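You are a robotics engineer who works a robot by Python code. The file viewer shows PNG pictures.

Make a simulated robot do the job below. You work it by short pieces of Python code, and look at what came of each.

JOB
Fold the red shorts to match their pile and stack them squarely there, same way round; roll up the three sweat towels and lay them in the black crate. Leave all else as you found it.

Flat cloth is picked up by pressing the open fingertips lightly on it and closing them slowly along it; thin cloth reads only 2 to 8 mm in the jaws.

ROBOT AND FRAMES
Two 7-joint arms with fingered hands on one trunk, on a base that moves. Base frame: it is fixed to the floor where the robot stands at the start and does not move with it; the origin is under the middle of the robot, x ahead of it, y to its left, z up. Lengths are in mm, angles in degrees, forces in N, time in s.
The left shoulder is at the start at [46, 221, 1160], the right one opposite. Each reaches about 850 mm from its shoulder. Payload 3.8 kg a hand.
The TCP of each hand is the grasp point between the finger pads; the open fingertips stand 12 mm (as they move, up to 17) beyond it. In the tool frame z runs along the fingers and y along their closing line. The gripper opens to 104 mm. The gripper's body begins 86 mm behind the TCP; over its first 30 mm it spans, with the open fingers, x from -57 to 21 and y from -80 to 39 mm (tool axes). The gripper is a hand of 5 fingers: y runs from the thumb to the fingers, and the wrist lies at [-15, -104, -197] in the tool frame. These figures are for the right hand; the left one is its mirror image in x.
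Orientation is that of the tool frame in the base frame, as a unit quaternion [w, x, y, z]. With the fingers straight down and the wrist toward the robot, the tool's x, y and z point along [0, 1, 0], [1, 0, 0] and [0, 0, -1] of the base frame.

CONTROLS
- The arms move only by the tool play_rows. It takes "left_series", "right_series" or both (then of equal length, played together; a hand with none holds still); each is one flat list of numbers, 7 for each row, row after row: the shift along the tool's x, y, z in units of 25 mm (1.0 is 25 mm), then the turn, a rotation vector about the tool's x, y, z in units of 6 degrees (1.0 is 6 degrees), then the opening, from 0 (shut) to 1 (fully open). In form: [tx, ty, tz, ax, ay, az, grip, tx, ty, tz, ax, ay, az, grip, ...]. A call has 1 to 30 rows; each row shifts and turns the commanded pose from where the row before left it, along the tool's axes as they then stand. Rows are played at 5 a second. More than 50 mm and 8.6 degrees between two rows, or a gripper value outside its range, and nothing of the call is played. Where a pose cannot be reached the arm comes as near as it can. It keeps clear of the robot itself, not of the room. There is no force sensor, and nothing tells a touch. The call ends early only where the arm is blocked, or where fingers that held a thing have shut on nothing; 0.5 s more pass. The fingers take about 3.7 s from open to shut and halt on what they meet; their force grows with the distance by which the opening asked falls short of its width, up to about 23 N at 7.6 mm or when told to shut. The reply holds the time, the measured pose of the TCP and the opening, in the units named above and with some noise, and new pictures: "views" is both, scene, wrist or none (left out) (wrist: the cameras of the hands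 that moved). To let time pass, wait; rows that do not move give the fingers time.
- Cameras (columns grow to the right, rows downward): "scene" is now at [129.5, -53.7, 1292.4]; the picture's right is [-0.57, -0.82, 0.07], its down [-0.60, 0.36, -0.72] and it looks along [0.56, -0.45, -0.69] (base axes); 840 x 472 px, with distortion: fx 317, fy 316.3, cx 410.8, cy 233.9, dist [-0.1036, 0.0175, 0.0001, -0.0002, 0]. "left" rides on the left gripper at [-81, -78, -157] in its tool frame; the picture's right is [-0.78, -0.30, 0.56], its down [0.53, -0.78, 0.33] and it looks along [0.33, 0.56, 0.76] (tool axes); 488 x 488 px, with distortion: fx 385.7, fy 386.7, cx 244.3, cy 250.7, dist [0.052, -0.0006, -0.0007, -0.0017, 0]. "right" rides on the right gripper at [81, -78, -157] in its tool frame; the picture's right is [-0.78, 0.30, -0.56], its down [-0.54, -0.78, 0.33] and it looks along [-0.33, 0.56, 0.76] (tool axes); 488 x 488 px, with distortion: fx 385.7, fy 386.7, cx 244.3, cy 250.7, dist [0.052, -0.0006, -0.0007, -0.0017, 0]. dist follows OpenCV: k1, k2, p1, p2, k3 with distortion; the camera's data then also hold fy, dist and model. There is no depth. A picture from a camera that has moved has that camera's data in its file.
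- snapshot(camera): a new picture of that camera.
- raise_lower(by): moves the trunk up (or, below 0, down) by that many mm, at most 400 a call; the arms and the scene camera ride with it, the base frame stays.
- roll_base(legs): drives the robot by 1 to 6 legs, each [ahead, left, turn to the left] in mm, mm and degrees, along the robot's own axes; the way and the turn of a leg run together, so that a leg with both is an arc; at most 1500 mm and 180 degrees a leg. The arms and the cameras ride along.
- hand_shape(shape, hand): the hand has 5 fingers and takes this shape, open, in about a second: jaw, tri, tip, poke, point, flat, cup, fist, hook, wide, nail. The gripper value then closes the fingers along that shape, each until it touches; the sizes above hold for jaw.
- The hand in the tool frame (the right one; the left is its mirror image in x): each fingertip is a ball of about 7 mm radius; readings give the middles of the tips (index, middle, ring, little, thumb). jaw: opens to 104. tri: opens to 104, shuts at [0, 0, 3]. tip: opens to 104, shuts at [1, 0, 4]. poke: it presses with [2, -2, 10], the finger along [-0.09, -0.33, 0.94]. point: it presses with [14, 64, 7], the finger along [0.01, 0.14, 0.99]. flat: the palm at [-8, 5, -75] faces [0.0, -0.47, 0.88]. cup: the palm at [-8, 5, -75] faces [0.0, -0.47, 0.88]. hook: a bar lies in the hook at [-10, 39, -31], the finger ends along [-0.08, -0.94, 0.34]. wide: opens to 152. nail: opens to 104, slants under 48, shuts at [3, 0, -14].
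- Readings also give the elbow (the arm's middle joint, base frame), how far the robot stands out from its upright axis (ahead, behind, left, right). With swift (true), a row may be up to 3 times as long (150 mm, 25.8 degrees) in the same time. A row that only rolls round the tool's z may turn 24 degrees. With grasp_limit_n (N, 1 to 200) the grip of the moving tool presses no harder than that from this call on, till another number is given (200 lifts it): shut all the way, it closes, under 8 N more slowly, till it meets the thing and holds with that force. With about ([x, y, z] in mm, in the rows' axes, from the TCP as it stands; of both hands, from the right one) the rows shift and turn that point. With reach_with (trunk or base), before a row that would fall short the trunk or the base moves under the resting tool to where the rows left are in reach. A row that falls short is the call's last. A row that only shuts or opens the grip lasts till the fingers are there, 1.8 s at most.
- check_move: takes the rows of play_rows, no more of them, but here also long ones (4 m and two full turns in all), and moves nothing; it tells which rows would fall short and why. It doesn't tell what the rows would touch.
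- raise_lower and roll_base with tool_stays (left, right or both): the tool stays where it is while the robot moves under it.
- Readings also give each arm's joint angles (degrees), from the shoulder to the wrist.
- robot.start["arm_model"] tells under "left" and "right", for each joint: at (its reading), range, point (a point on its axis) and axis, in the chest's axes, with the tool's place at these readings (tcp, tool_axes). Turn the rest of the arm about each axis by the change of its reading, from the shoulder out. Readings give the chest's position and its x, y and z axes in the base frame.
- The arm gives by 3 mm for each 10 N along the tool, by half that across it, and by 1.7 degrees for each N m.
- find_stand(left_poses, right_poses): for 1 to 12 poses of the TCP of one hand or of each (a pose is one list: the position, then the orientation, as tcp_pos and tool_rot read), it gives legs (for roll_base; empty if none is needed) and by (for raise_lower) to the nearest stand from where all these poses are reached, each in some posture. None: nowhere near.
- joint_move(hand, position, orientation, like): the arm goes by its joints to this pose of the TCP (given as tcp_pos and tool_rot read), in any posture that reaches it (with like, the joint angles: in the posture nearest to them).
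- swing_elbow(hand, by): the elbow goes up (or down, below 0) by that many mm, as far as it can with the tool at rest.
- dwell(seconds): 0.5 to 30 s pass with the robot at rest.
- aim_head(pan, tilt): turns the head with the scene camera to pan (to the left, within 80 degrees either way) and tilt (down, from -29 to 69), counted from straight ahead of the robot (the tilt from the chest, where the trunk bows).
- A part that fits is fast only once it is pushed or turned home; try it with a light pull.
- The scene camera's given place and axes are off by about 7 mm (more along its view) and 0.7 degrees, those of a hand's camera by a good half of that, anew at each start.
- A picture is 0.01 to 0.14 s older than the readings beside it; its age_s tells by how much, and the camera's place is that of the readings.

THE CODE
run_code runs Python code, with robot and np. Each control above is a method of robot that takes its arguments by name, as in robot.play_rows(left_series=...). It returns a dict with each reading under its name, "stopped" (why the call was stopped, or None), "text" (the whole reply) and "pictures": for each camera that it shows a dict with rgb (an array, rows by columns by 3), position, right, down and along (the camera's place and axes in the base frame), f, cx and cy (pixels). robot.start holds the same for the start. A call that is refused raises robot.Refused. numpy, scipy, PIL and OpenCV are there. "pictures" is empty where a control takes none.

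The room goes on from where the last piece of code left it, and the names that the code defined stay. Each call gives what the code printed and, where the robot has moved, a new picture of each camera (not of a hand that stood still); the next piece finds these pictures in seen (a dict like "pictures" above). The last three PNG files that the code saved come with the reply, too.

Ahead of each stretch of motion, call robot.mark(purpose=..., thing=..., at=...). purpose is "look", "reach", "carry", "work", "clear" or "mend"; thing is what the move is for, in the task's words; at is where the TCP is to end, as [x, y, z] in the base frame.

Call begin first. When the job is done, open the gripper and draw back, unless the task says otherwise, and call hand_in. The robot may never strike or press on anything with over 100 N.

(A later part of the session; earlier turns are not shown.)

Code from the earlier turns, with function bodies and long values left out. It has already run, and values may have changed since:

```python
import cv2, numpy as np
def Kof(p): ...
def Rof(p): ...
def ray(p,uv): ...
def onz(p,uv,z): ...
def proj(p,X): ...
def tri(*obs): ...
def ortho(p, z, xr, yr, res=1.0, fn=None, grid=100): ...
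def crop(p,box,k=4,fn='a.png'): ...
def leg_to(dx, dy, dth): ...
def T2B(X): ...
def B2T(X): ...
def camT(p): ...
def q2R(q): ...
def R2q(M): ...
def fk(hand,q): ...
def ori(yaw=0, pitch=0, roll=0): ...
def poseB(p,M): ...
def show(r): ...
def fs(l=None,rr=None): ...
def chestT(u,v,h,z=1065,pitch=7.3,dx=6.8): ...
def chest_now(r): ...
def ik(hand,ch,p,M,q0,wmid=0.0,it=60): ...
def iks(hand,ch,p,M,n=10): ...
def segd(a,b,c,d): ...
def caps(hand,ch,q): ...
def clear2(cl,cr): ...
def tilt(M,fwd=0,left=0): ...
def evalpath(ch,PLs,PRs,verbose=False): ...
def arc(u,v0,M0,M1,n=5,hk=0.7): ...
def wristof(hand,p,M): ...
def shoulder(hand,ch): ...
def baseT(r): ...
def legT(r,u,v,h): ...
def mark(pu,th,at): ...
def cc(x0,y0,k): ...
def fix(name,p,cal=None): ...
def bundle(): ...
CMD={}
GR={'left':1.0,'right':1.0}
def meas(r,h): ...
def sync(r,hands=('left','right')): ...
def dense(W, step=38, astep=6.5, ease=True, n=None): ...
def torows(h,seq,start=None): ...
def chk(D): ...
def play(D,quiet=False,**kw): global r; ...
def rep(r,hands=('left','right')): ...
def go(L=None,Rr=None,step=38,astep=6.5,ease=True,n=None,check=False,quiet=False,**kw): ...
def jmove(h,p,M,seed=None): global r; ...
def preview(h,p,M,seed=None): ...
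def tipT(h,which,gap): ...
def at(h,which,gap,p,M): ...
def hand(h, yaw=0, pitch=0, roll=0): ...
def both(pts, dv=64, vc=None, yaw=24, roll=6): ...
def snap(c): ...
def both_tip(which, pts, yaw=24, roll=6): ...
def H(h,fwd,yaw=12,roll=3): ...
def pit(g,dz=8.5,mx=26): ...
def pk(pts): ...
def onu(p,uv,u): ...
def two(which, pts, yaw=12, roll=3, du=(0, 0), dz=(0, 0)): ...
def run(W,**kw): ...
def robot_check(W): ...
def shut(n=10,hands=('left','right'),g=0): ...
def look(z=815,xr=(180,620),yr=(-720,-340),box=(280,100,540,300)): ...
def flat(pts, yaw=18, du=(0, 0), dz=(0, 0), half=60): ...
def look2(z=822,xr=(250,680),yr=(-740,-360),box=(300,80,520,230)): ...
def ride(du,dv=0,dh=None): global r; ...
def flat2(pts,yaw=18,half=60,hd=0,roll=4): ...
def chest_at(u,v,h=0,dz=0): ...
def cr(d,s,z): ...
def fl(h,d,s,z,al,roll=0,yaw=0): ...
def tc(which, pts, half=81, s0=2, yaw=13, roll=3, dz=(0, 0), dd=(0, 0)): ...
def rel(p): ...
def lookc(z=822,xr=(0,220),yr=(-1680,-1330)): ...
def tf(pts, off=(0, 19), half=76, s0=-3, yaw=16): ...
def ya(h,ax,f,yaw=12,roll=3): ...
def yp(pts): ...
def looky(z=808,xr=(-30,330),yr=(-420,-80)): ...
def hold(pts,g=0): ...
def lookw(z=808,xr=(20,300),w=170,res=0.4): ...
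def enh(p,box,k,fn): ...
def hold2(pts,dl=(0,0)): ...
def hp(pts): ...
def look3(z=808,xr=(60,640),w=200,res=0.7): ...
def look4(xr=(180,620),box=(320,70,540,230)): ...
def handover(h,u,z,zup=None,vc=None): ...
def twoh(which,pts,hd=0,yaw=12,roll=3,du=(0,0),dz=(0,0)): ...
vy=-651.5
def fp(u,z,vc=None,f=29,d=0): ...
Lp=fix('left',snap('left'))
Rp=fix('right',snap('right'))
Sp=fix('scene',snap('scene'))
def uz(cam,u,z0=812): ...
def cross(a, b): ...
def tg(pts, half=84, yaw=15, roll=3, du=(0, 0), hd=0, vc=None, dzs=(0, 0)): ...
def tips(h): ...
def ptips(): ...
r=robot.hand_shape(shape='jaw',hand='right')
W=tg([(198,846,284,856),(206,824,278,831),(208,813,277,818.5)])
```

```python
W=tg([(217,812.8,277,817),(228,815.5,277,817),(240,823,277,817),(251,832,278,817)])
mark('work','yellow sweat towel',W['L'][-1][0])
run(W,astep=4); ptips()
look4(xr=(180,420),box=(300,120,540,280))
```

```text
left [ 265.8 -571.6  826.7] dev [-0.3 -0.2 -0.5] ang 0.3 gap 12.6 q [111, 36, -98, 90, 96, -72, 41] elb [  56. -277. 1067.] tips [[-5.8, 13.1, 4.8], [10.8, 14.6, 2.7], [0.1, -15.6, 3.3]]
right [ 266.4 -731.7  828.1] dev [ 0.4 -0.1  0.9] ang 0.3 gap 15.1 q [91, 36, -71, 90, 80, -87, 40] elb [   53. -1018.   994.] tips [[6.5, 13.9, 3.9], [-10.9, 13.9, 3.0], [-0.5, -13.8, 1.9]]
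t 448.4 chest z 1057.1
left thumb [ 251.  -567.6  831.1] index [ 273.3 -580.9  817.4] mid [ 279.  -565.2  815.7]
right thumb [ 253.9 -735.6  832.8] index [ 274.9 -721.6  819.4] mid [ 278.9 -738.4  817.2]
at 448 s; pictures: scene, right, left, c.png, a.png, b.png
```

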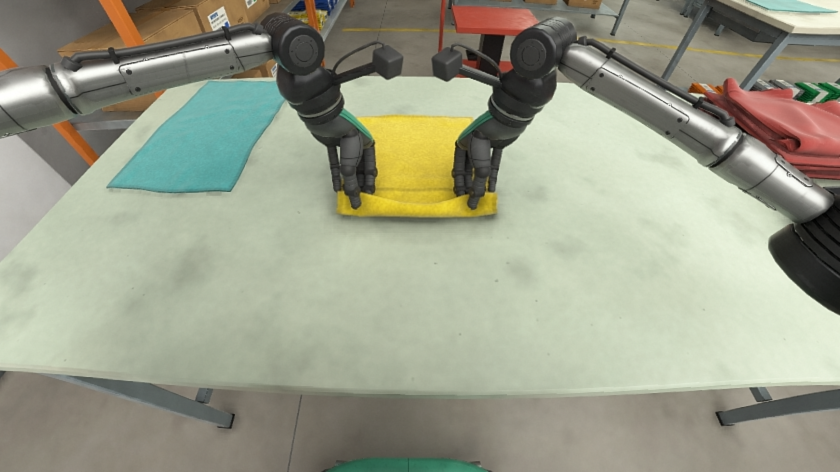

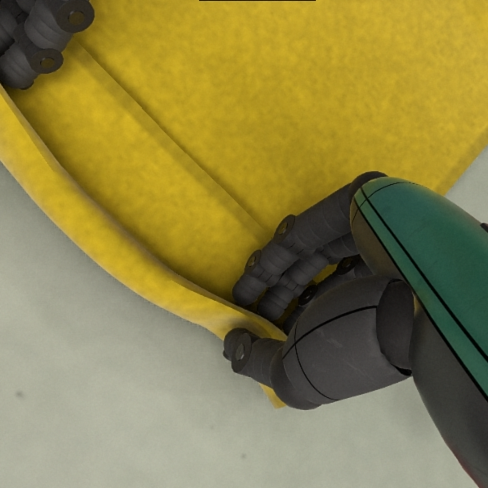

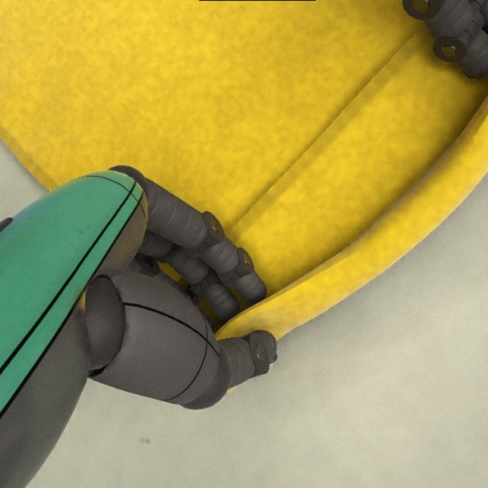

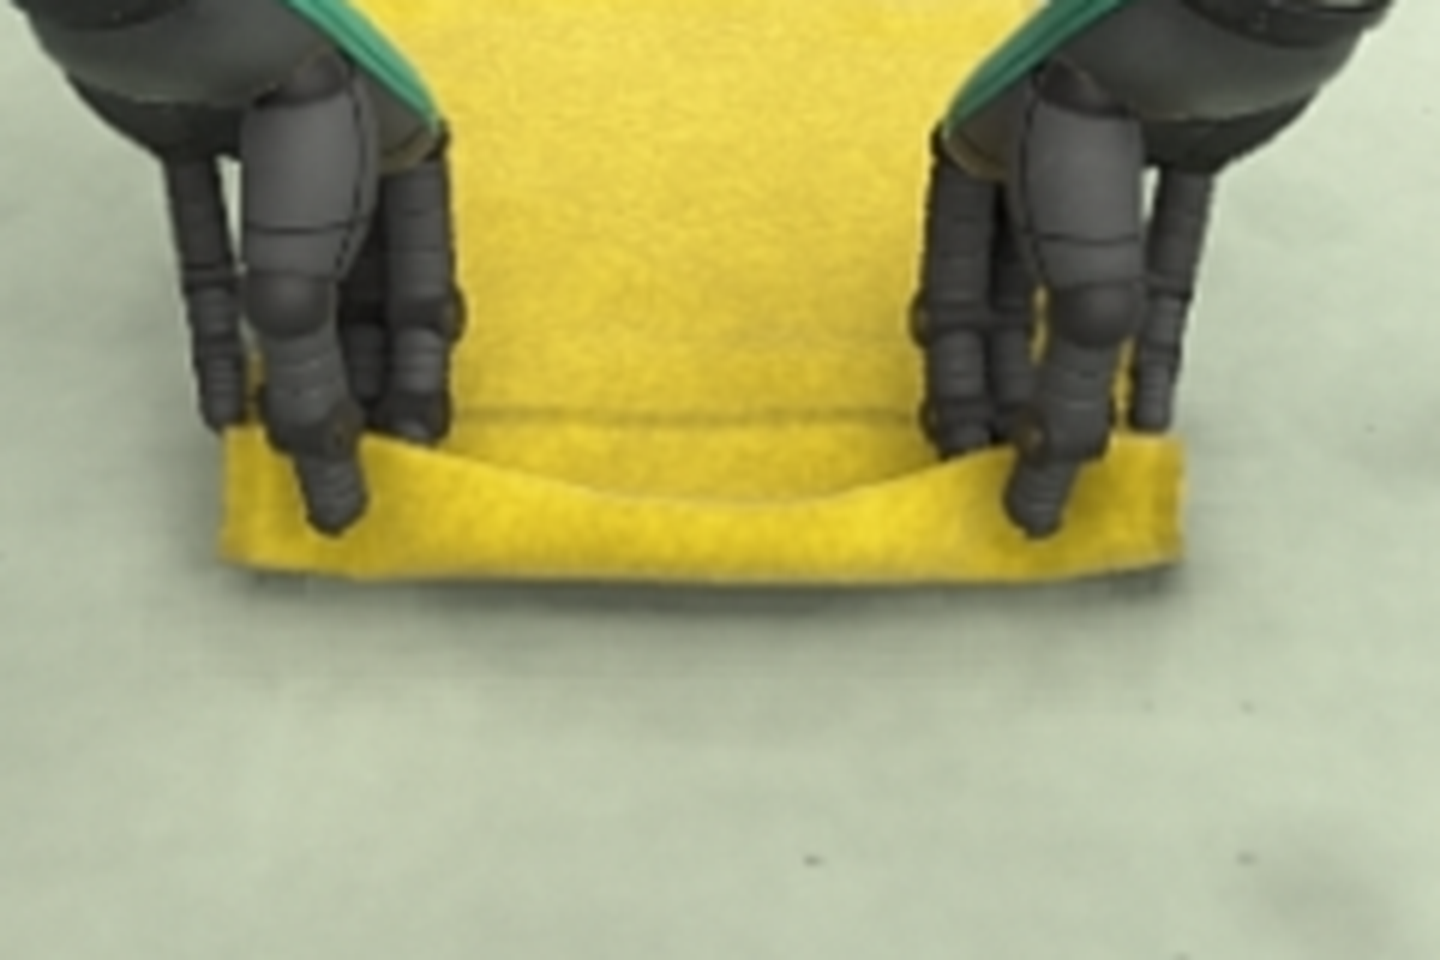

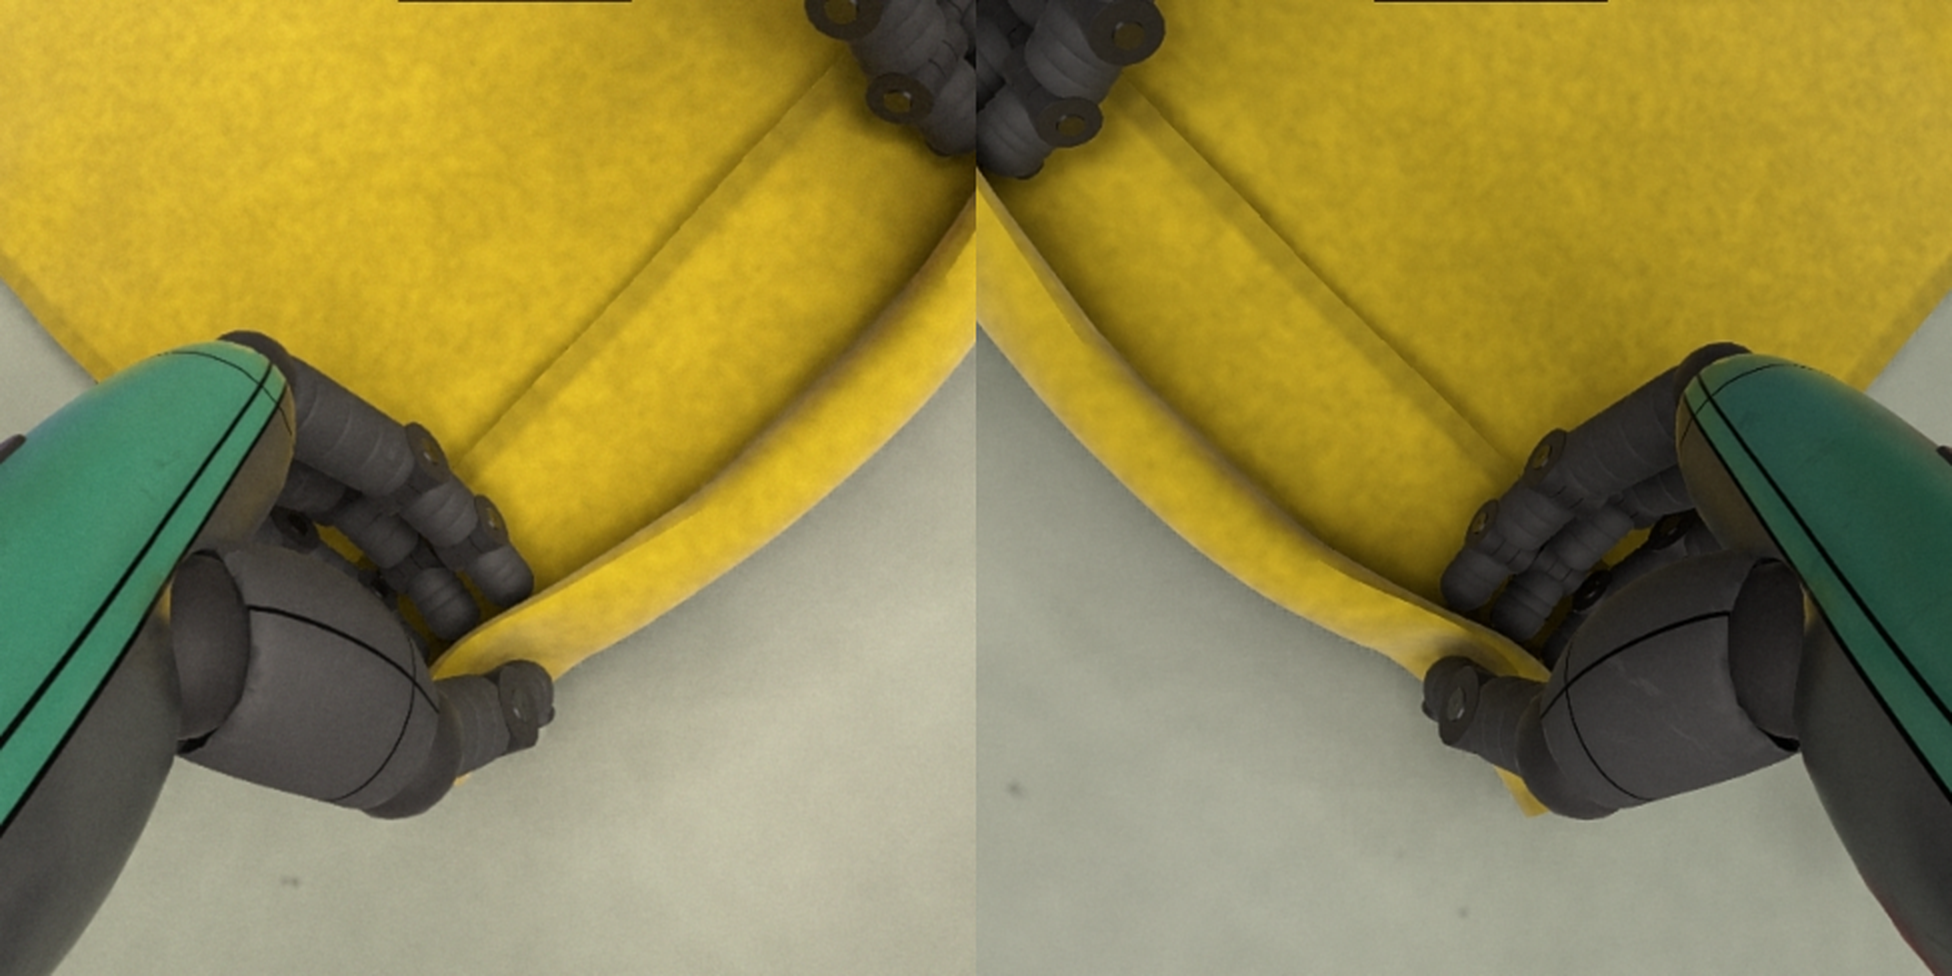

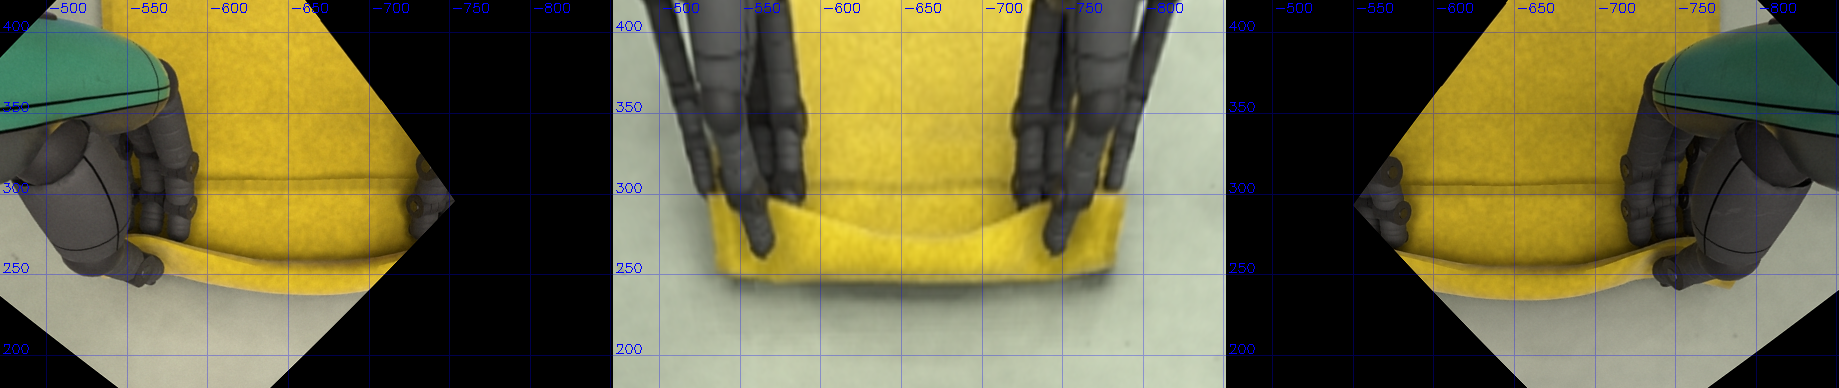

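```python
def cat(*Ws): return {k:sum([W[k] for W in Ws],[]) for k in Ws[0]}
W=cat(tg([(263,837,292,821)],half=85),tg([(277,836,313,823)],half=86),tg([(288,830,333,824),(293,824.5,343,827)],half=87))
run(W,astep=4,step=16); ptips()
look4(xr=(200,440),box=(300,120,540,280))
```

```text
left [ 317.  -571.4  827.8] dev [-0.8 -0.4 -1. ] ang 0.4 gap 37.1 q [113, 43, -104, 106, 60, -55, 61] elb [  36. -248. 1073.] tips [[-6.2, 25.7, 4.6], [11.3, 25.6, 4.0], [0.0, -26.9, 3.8]]
right [ 317.4 -732.3  829.4] dev [-0.4 -0.3  0.6] ang 0.4 gap 37.4 q [88, 44, -75, 106, 52, -68, 50] elb [   27. -1052.   989.] tips [[5.5, 26.2, 3.6], [-11.1, 25.9, 3.7], [0.4, -28.4, 3.5]]
t 451.1 chest z 1058.0
left thumb [ 291.2 -564.6  822.9] index [ 340.4 -584.2  824.5] mid [ 344.8 -567.3  824.4]
right thumb [ 290.1 -739.1  824.7] index [ 341.4 -720.   827.1] mid [ 345.4 -736.1  826.4]
at 451 s; pictures: scene, right, left, c.png, a.png, b.png
```

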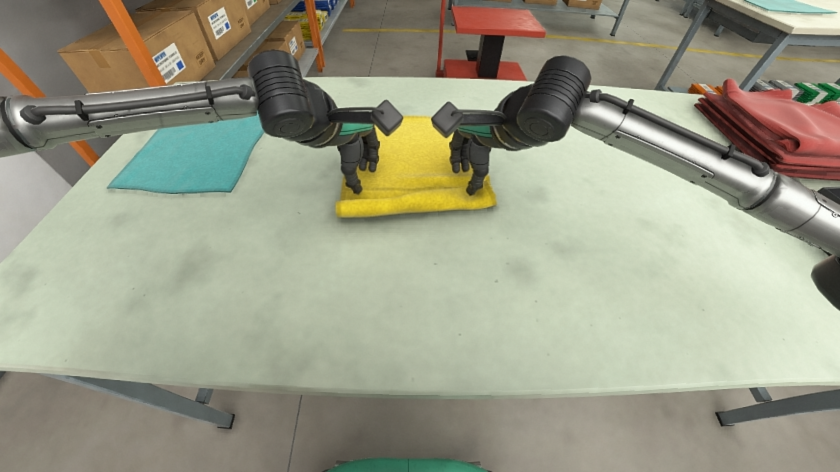

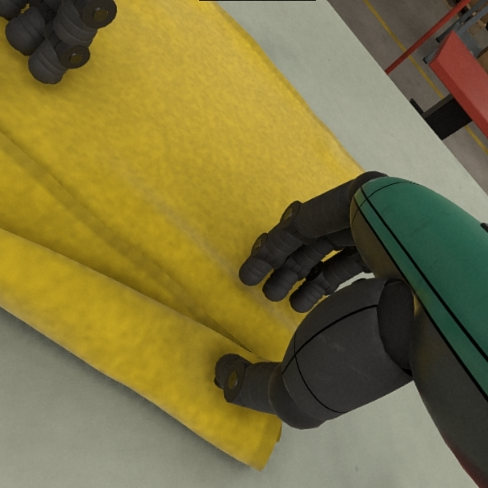

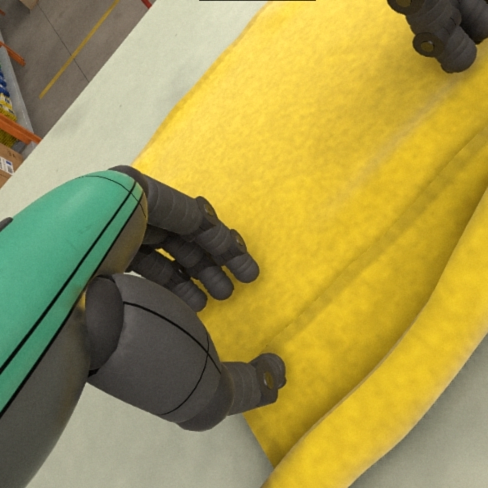

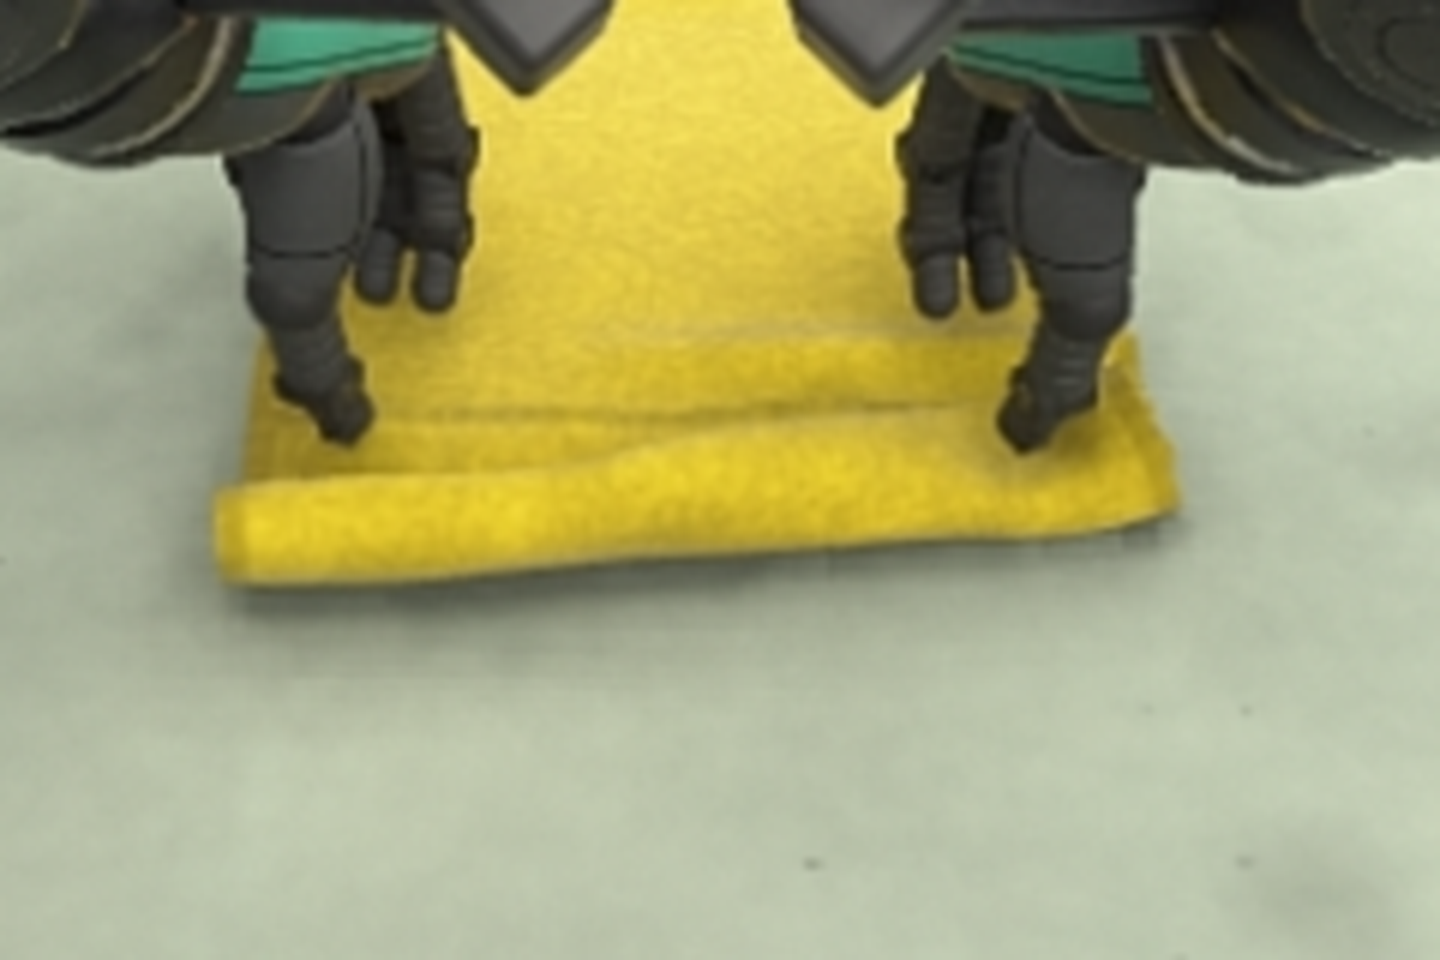

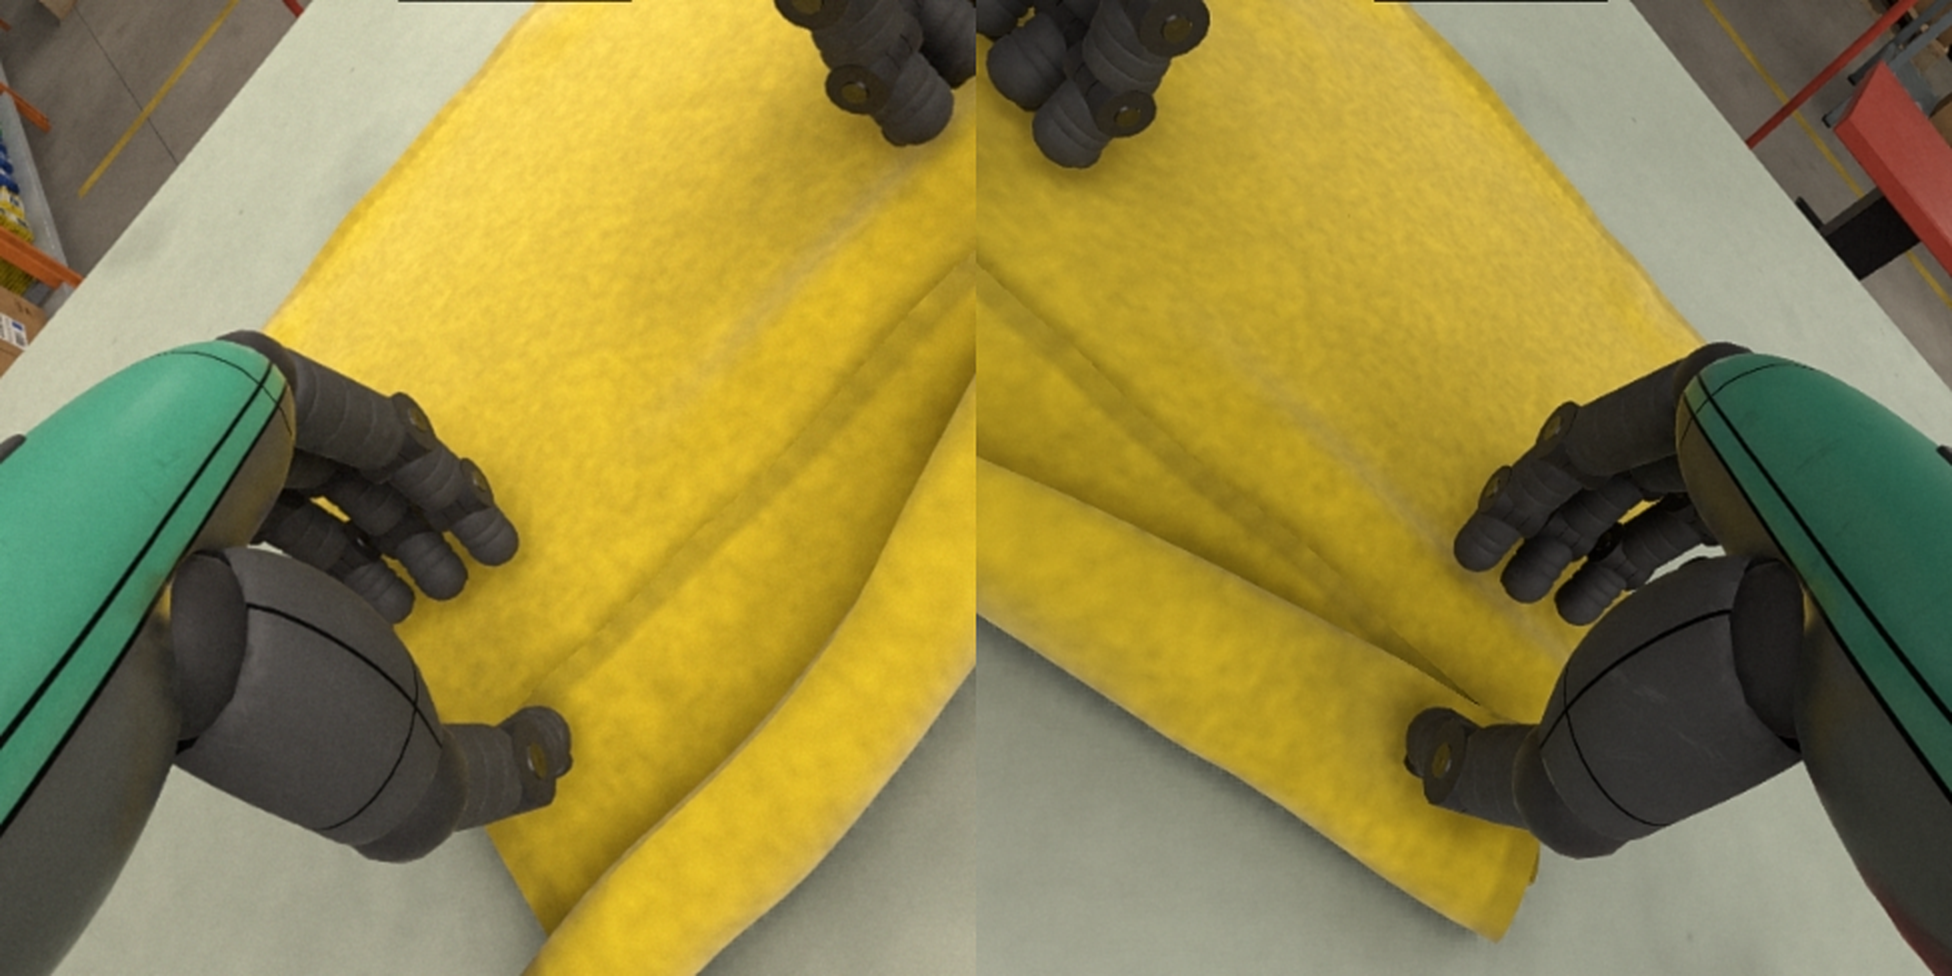

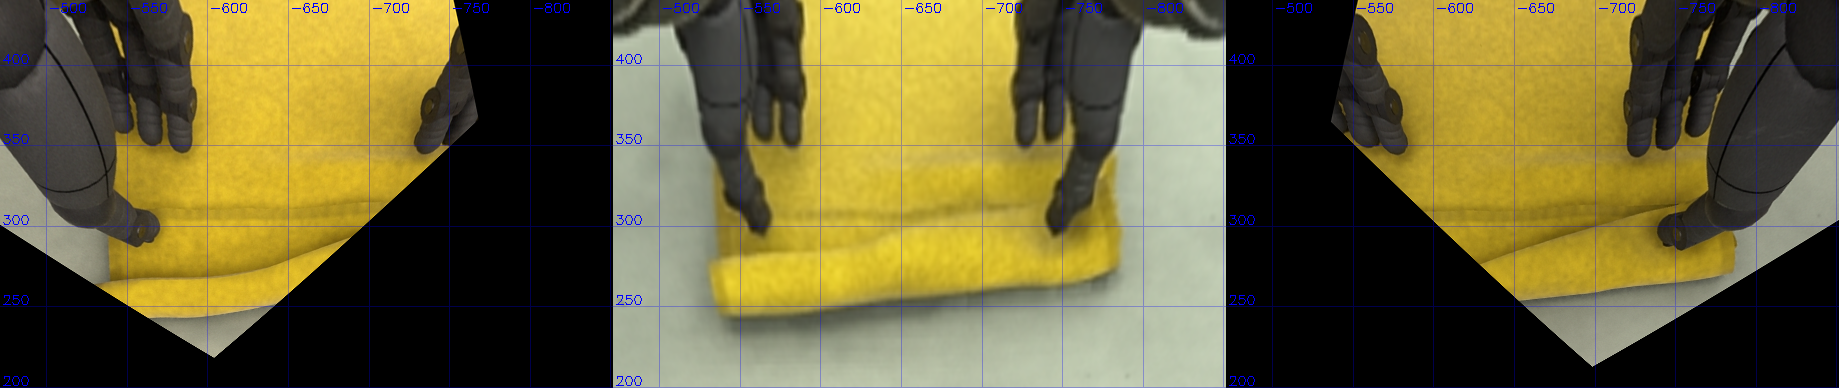

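```python
def only(W,k): return {k:W[k]}
W=only(tg([(284,838,338,836),(256,849,326,840),(230,842,321,828),(224,822,320,817),(234,820,320,815.5),(248,823,320,815.5),(264,827,321,815.5),(279,824.5,323,816)],half=85),'L')
mark('mend','yellow sweat towel',W['L'][-1][0])
run(W,astep=5,step=18); ptips()
look4(xr=(200,440),box=(300,120,540,280))
```

```text
left [ 300.9 -571.9  822.4] dev [-0.7  0.5 -0.9] ang 0.4 gap 29.5 q [112, 40, -101, 98, 79, -60, 49] elb [  46. -262. 1073.] tips [[-5.6, 14.1, 1.4], [11.8, 20.3, 1.3], [-1.0, -10.8, -1.4]]
t 455.9 chest z 1057.6
left thumb [ 290.8 -570.   825.9] index [ 312.6 -581.   818.9] mid [ 322.8 -565.9  816.1]
right thumb [ 290.3 -739.   824.4] index [ 341.7 -720.1  826.8] mid [ 345.7 -736.2  826.1]
at 457 s; pictures: scene, left, c.png, a.png, b.png
```

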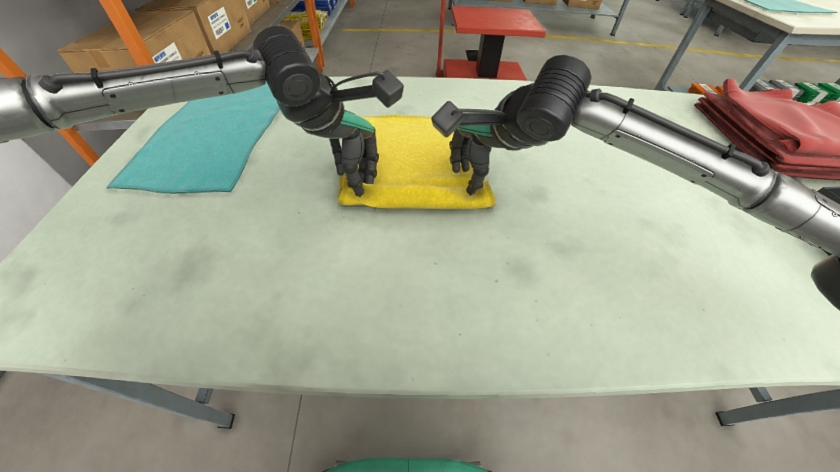

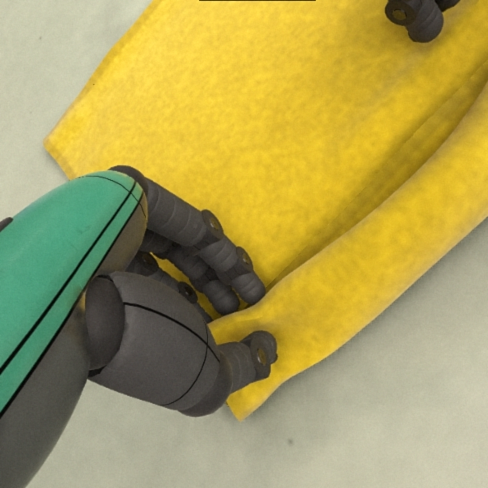

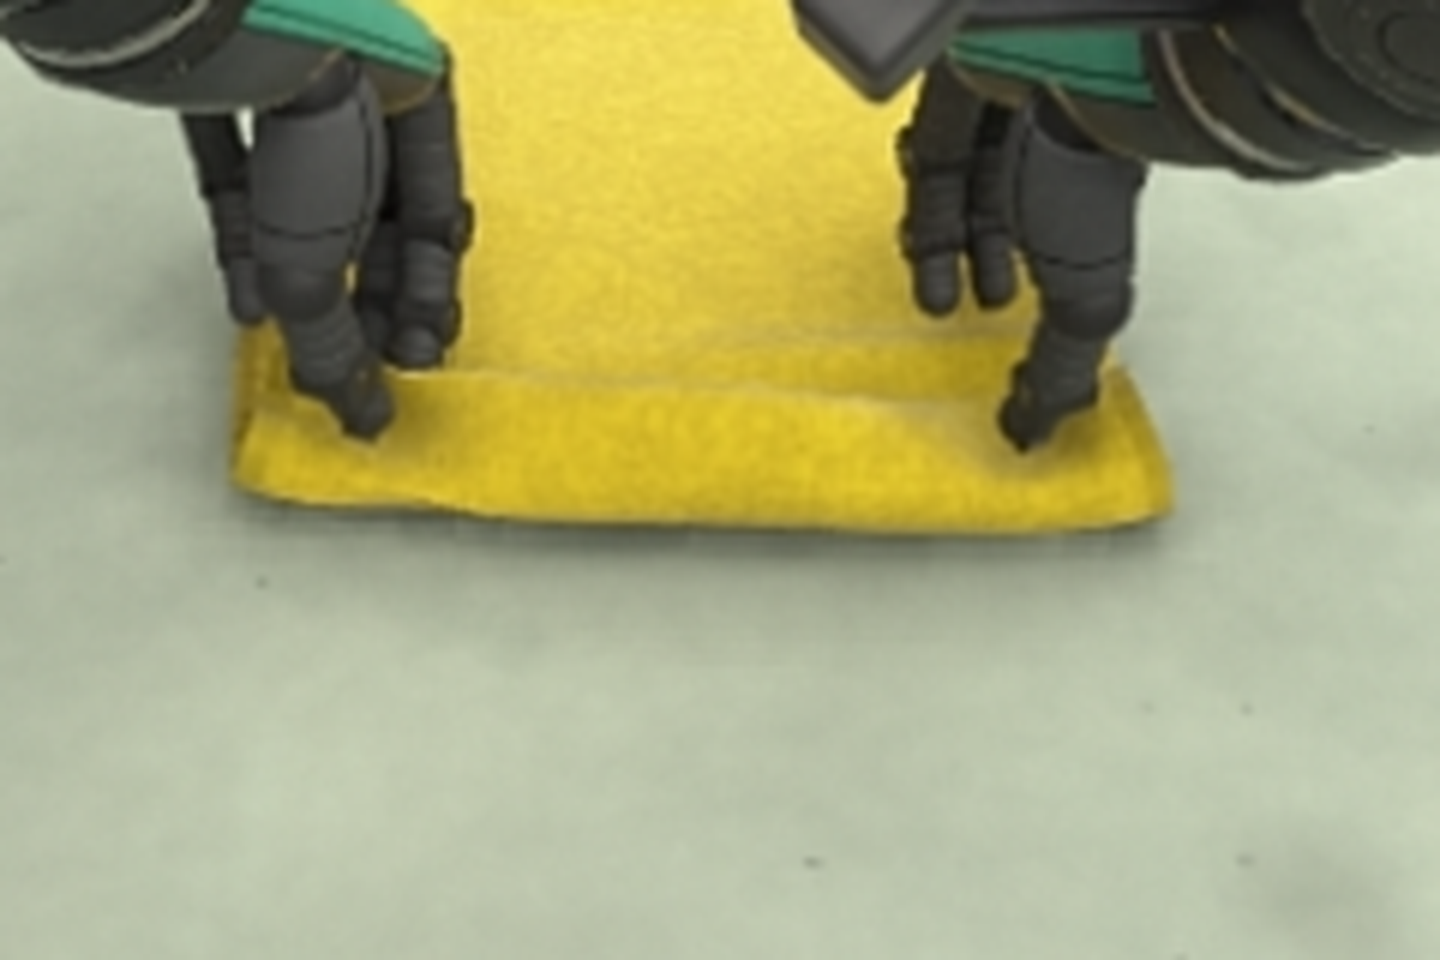

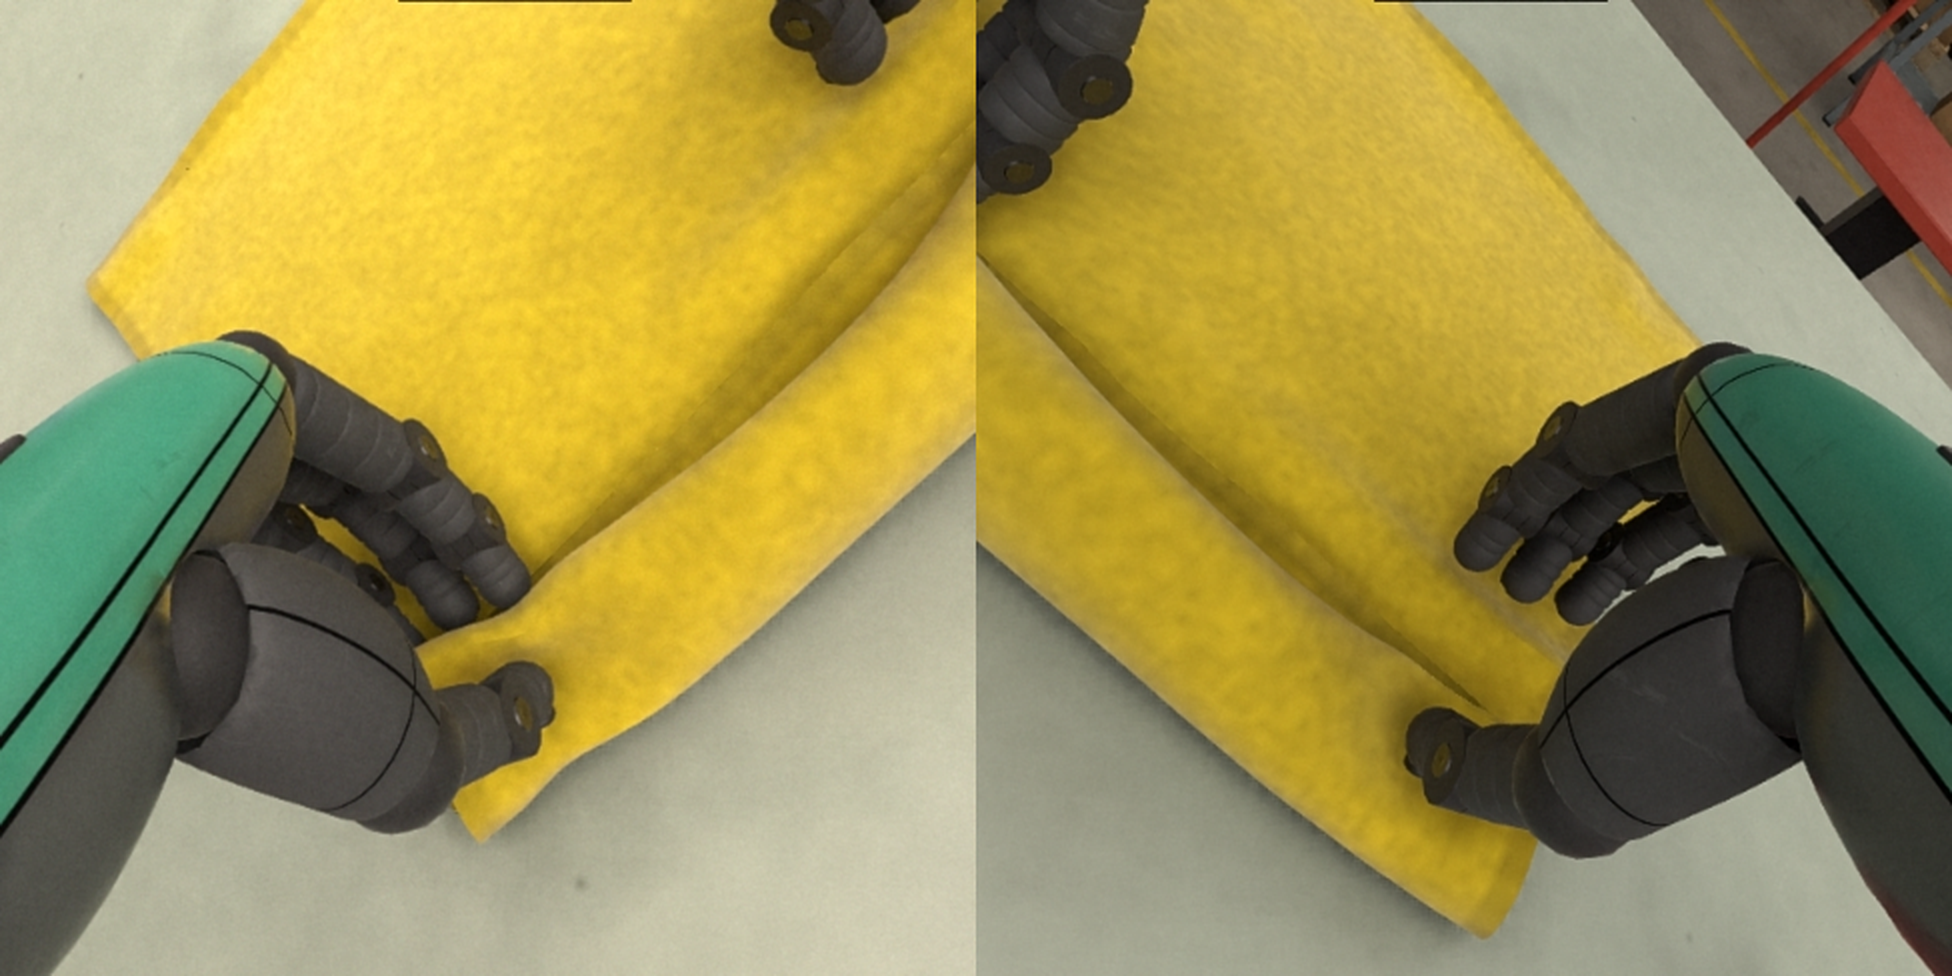

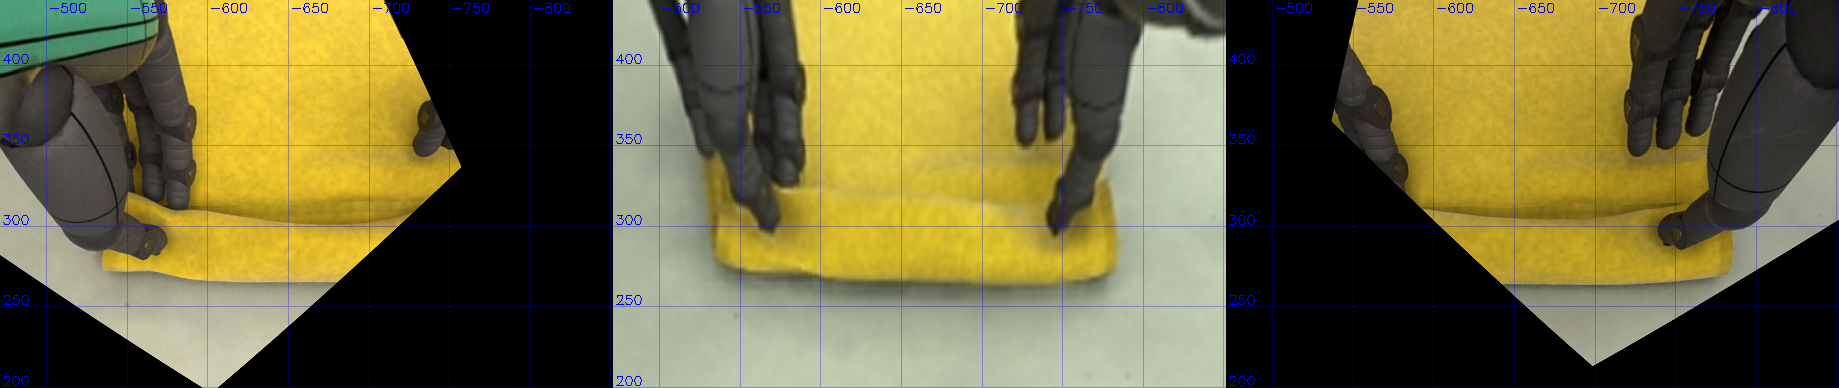

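```python
W=tg([(283,824.5,328,830),(284,824.5,316,834),(284,825,304,833),(280,829,301,826),(274,835,300,824),(260,838,300,823.5),(249,830,300,823.5),(250,813.2,300,823.5)],half=85)
Wr=tg([(290,824.5,332,832),(287,824.5,318,834),(285,825,305,833)],half=86)
W['Rr'][:3]=Wr['Rr']
mark('work','yellow sweat towel',W['L'][-1][0])
run(W,astep=6.5,step=22); ptips()
look4(xr=(200,440),box=(300,120,540,280))
```

```text
left [ 272.5 -573.7  823.5] dev [-1.9 -0.5  2.1] ang 0.2 gap 37.8 q [113, 49, -108, 122, 40, -57, 77] elb [  17. -226. 1069.] tips [[-6.2, 27.1, 3.6], [11.3, 27.1, 4.4], [1.3, -27.2, 3.3]]
right [ 273.1 -729.8  824.7] dev [-1.3 -0.   3.3] ang 0.2 gap 38.5 q [86, 51, -78, 122, 36, -67, 62] elb [    1. -1078.   984.] tips [[5.5, 26.2, 3.6], [-11.1, 25.9, 3.7], [-0.9, -28.7, 3.4]]
t 461.8 chest z 1057.5
left thumb [ 247.7 -565.6  815. ] index [ 297.2 -586.8  825.3] mid [ 301.9 -569.9  824.4]
right thumb [ 246.8 -737.9  815.8] index [ 297.1 -717.6  826.3] mid [ 301.2 -733.7  826.1]
at 462 s; pictures: scene, right, left, c.png, a.png, b.png
```

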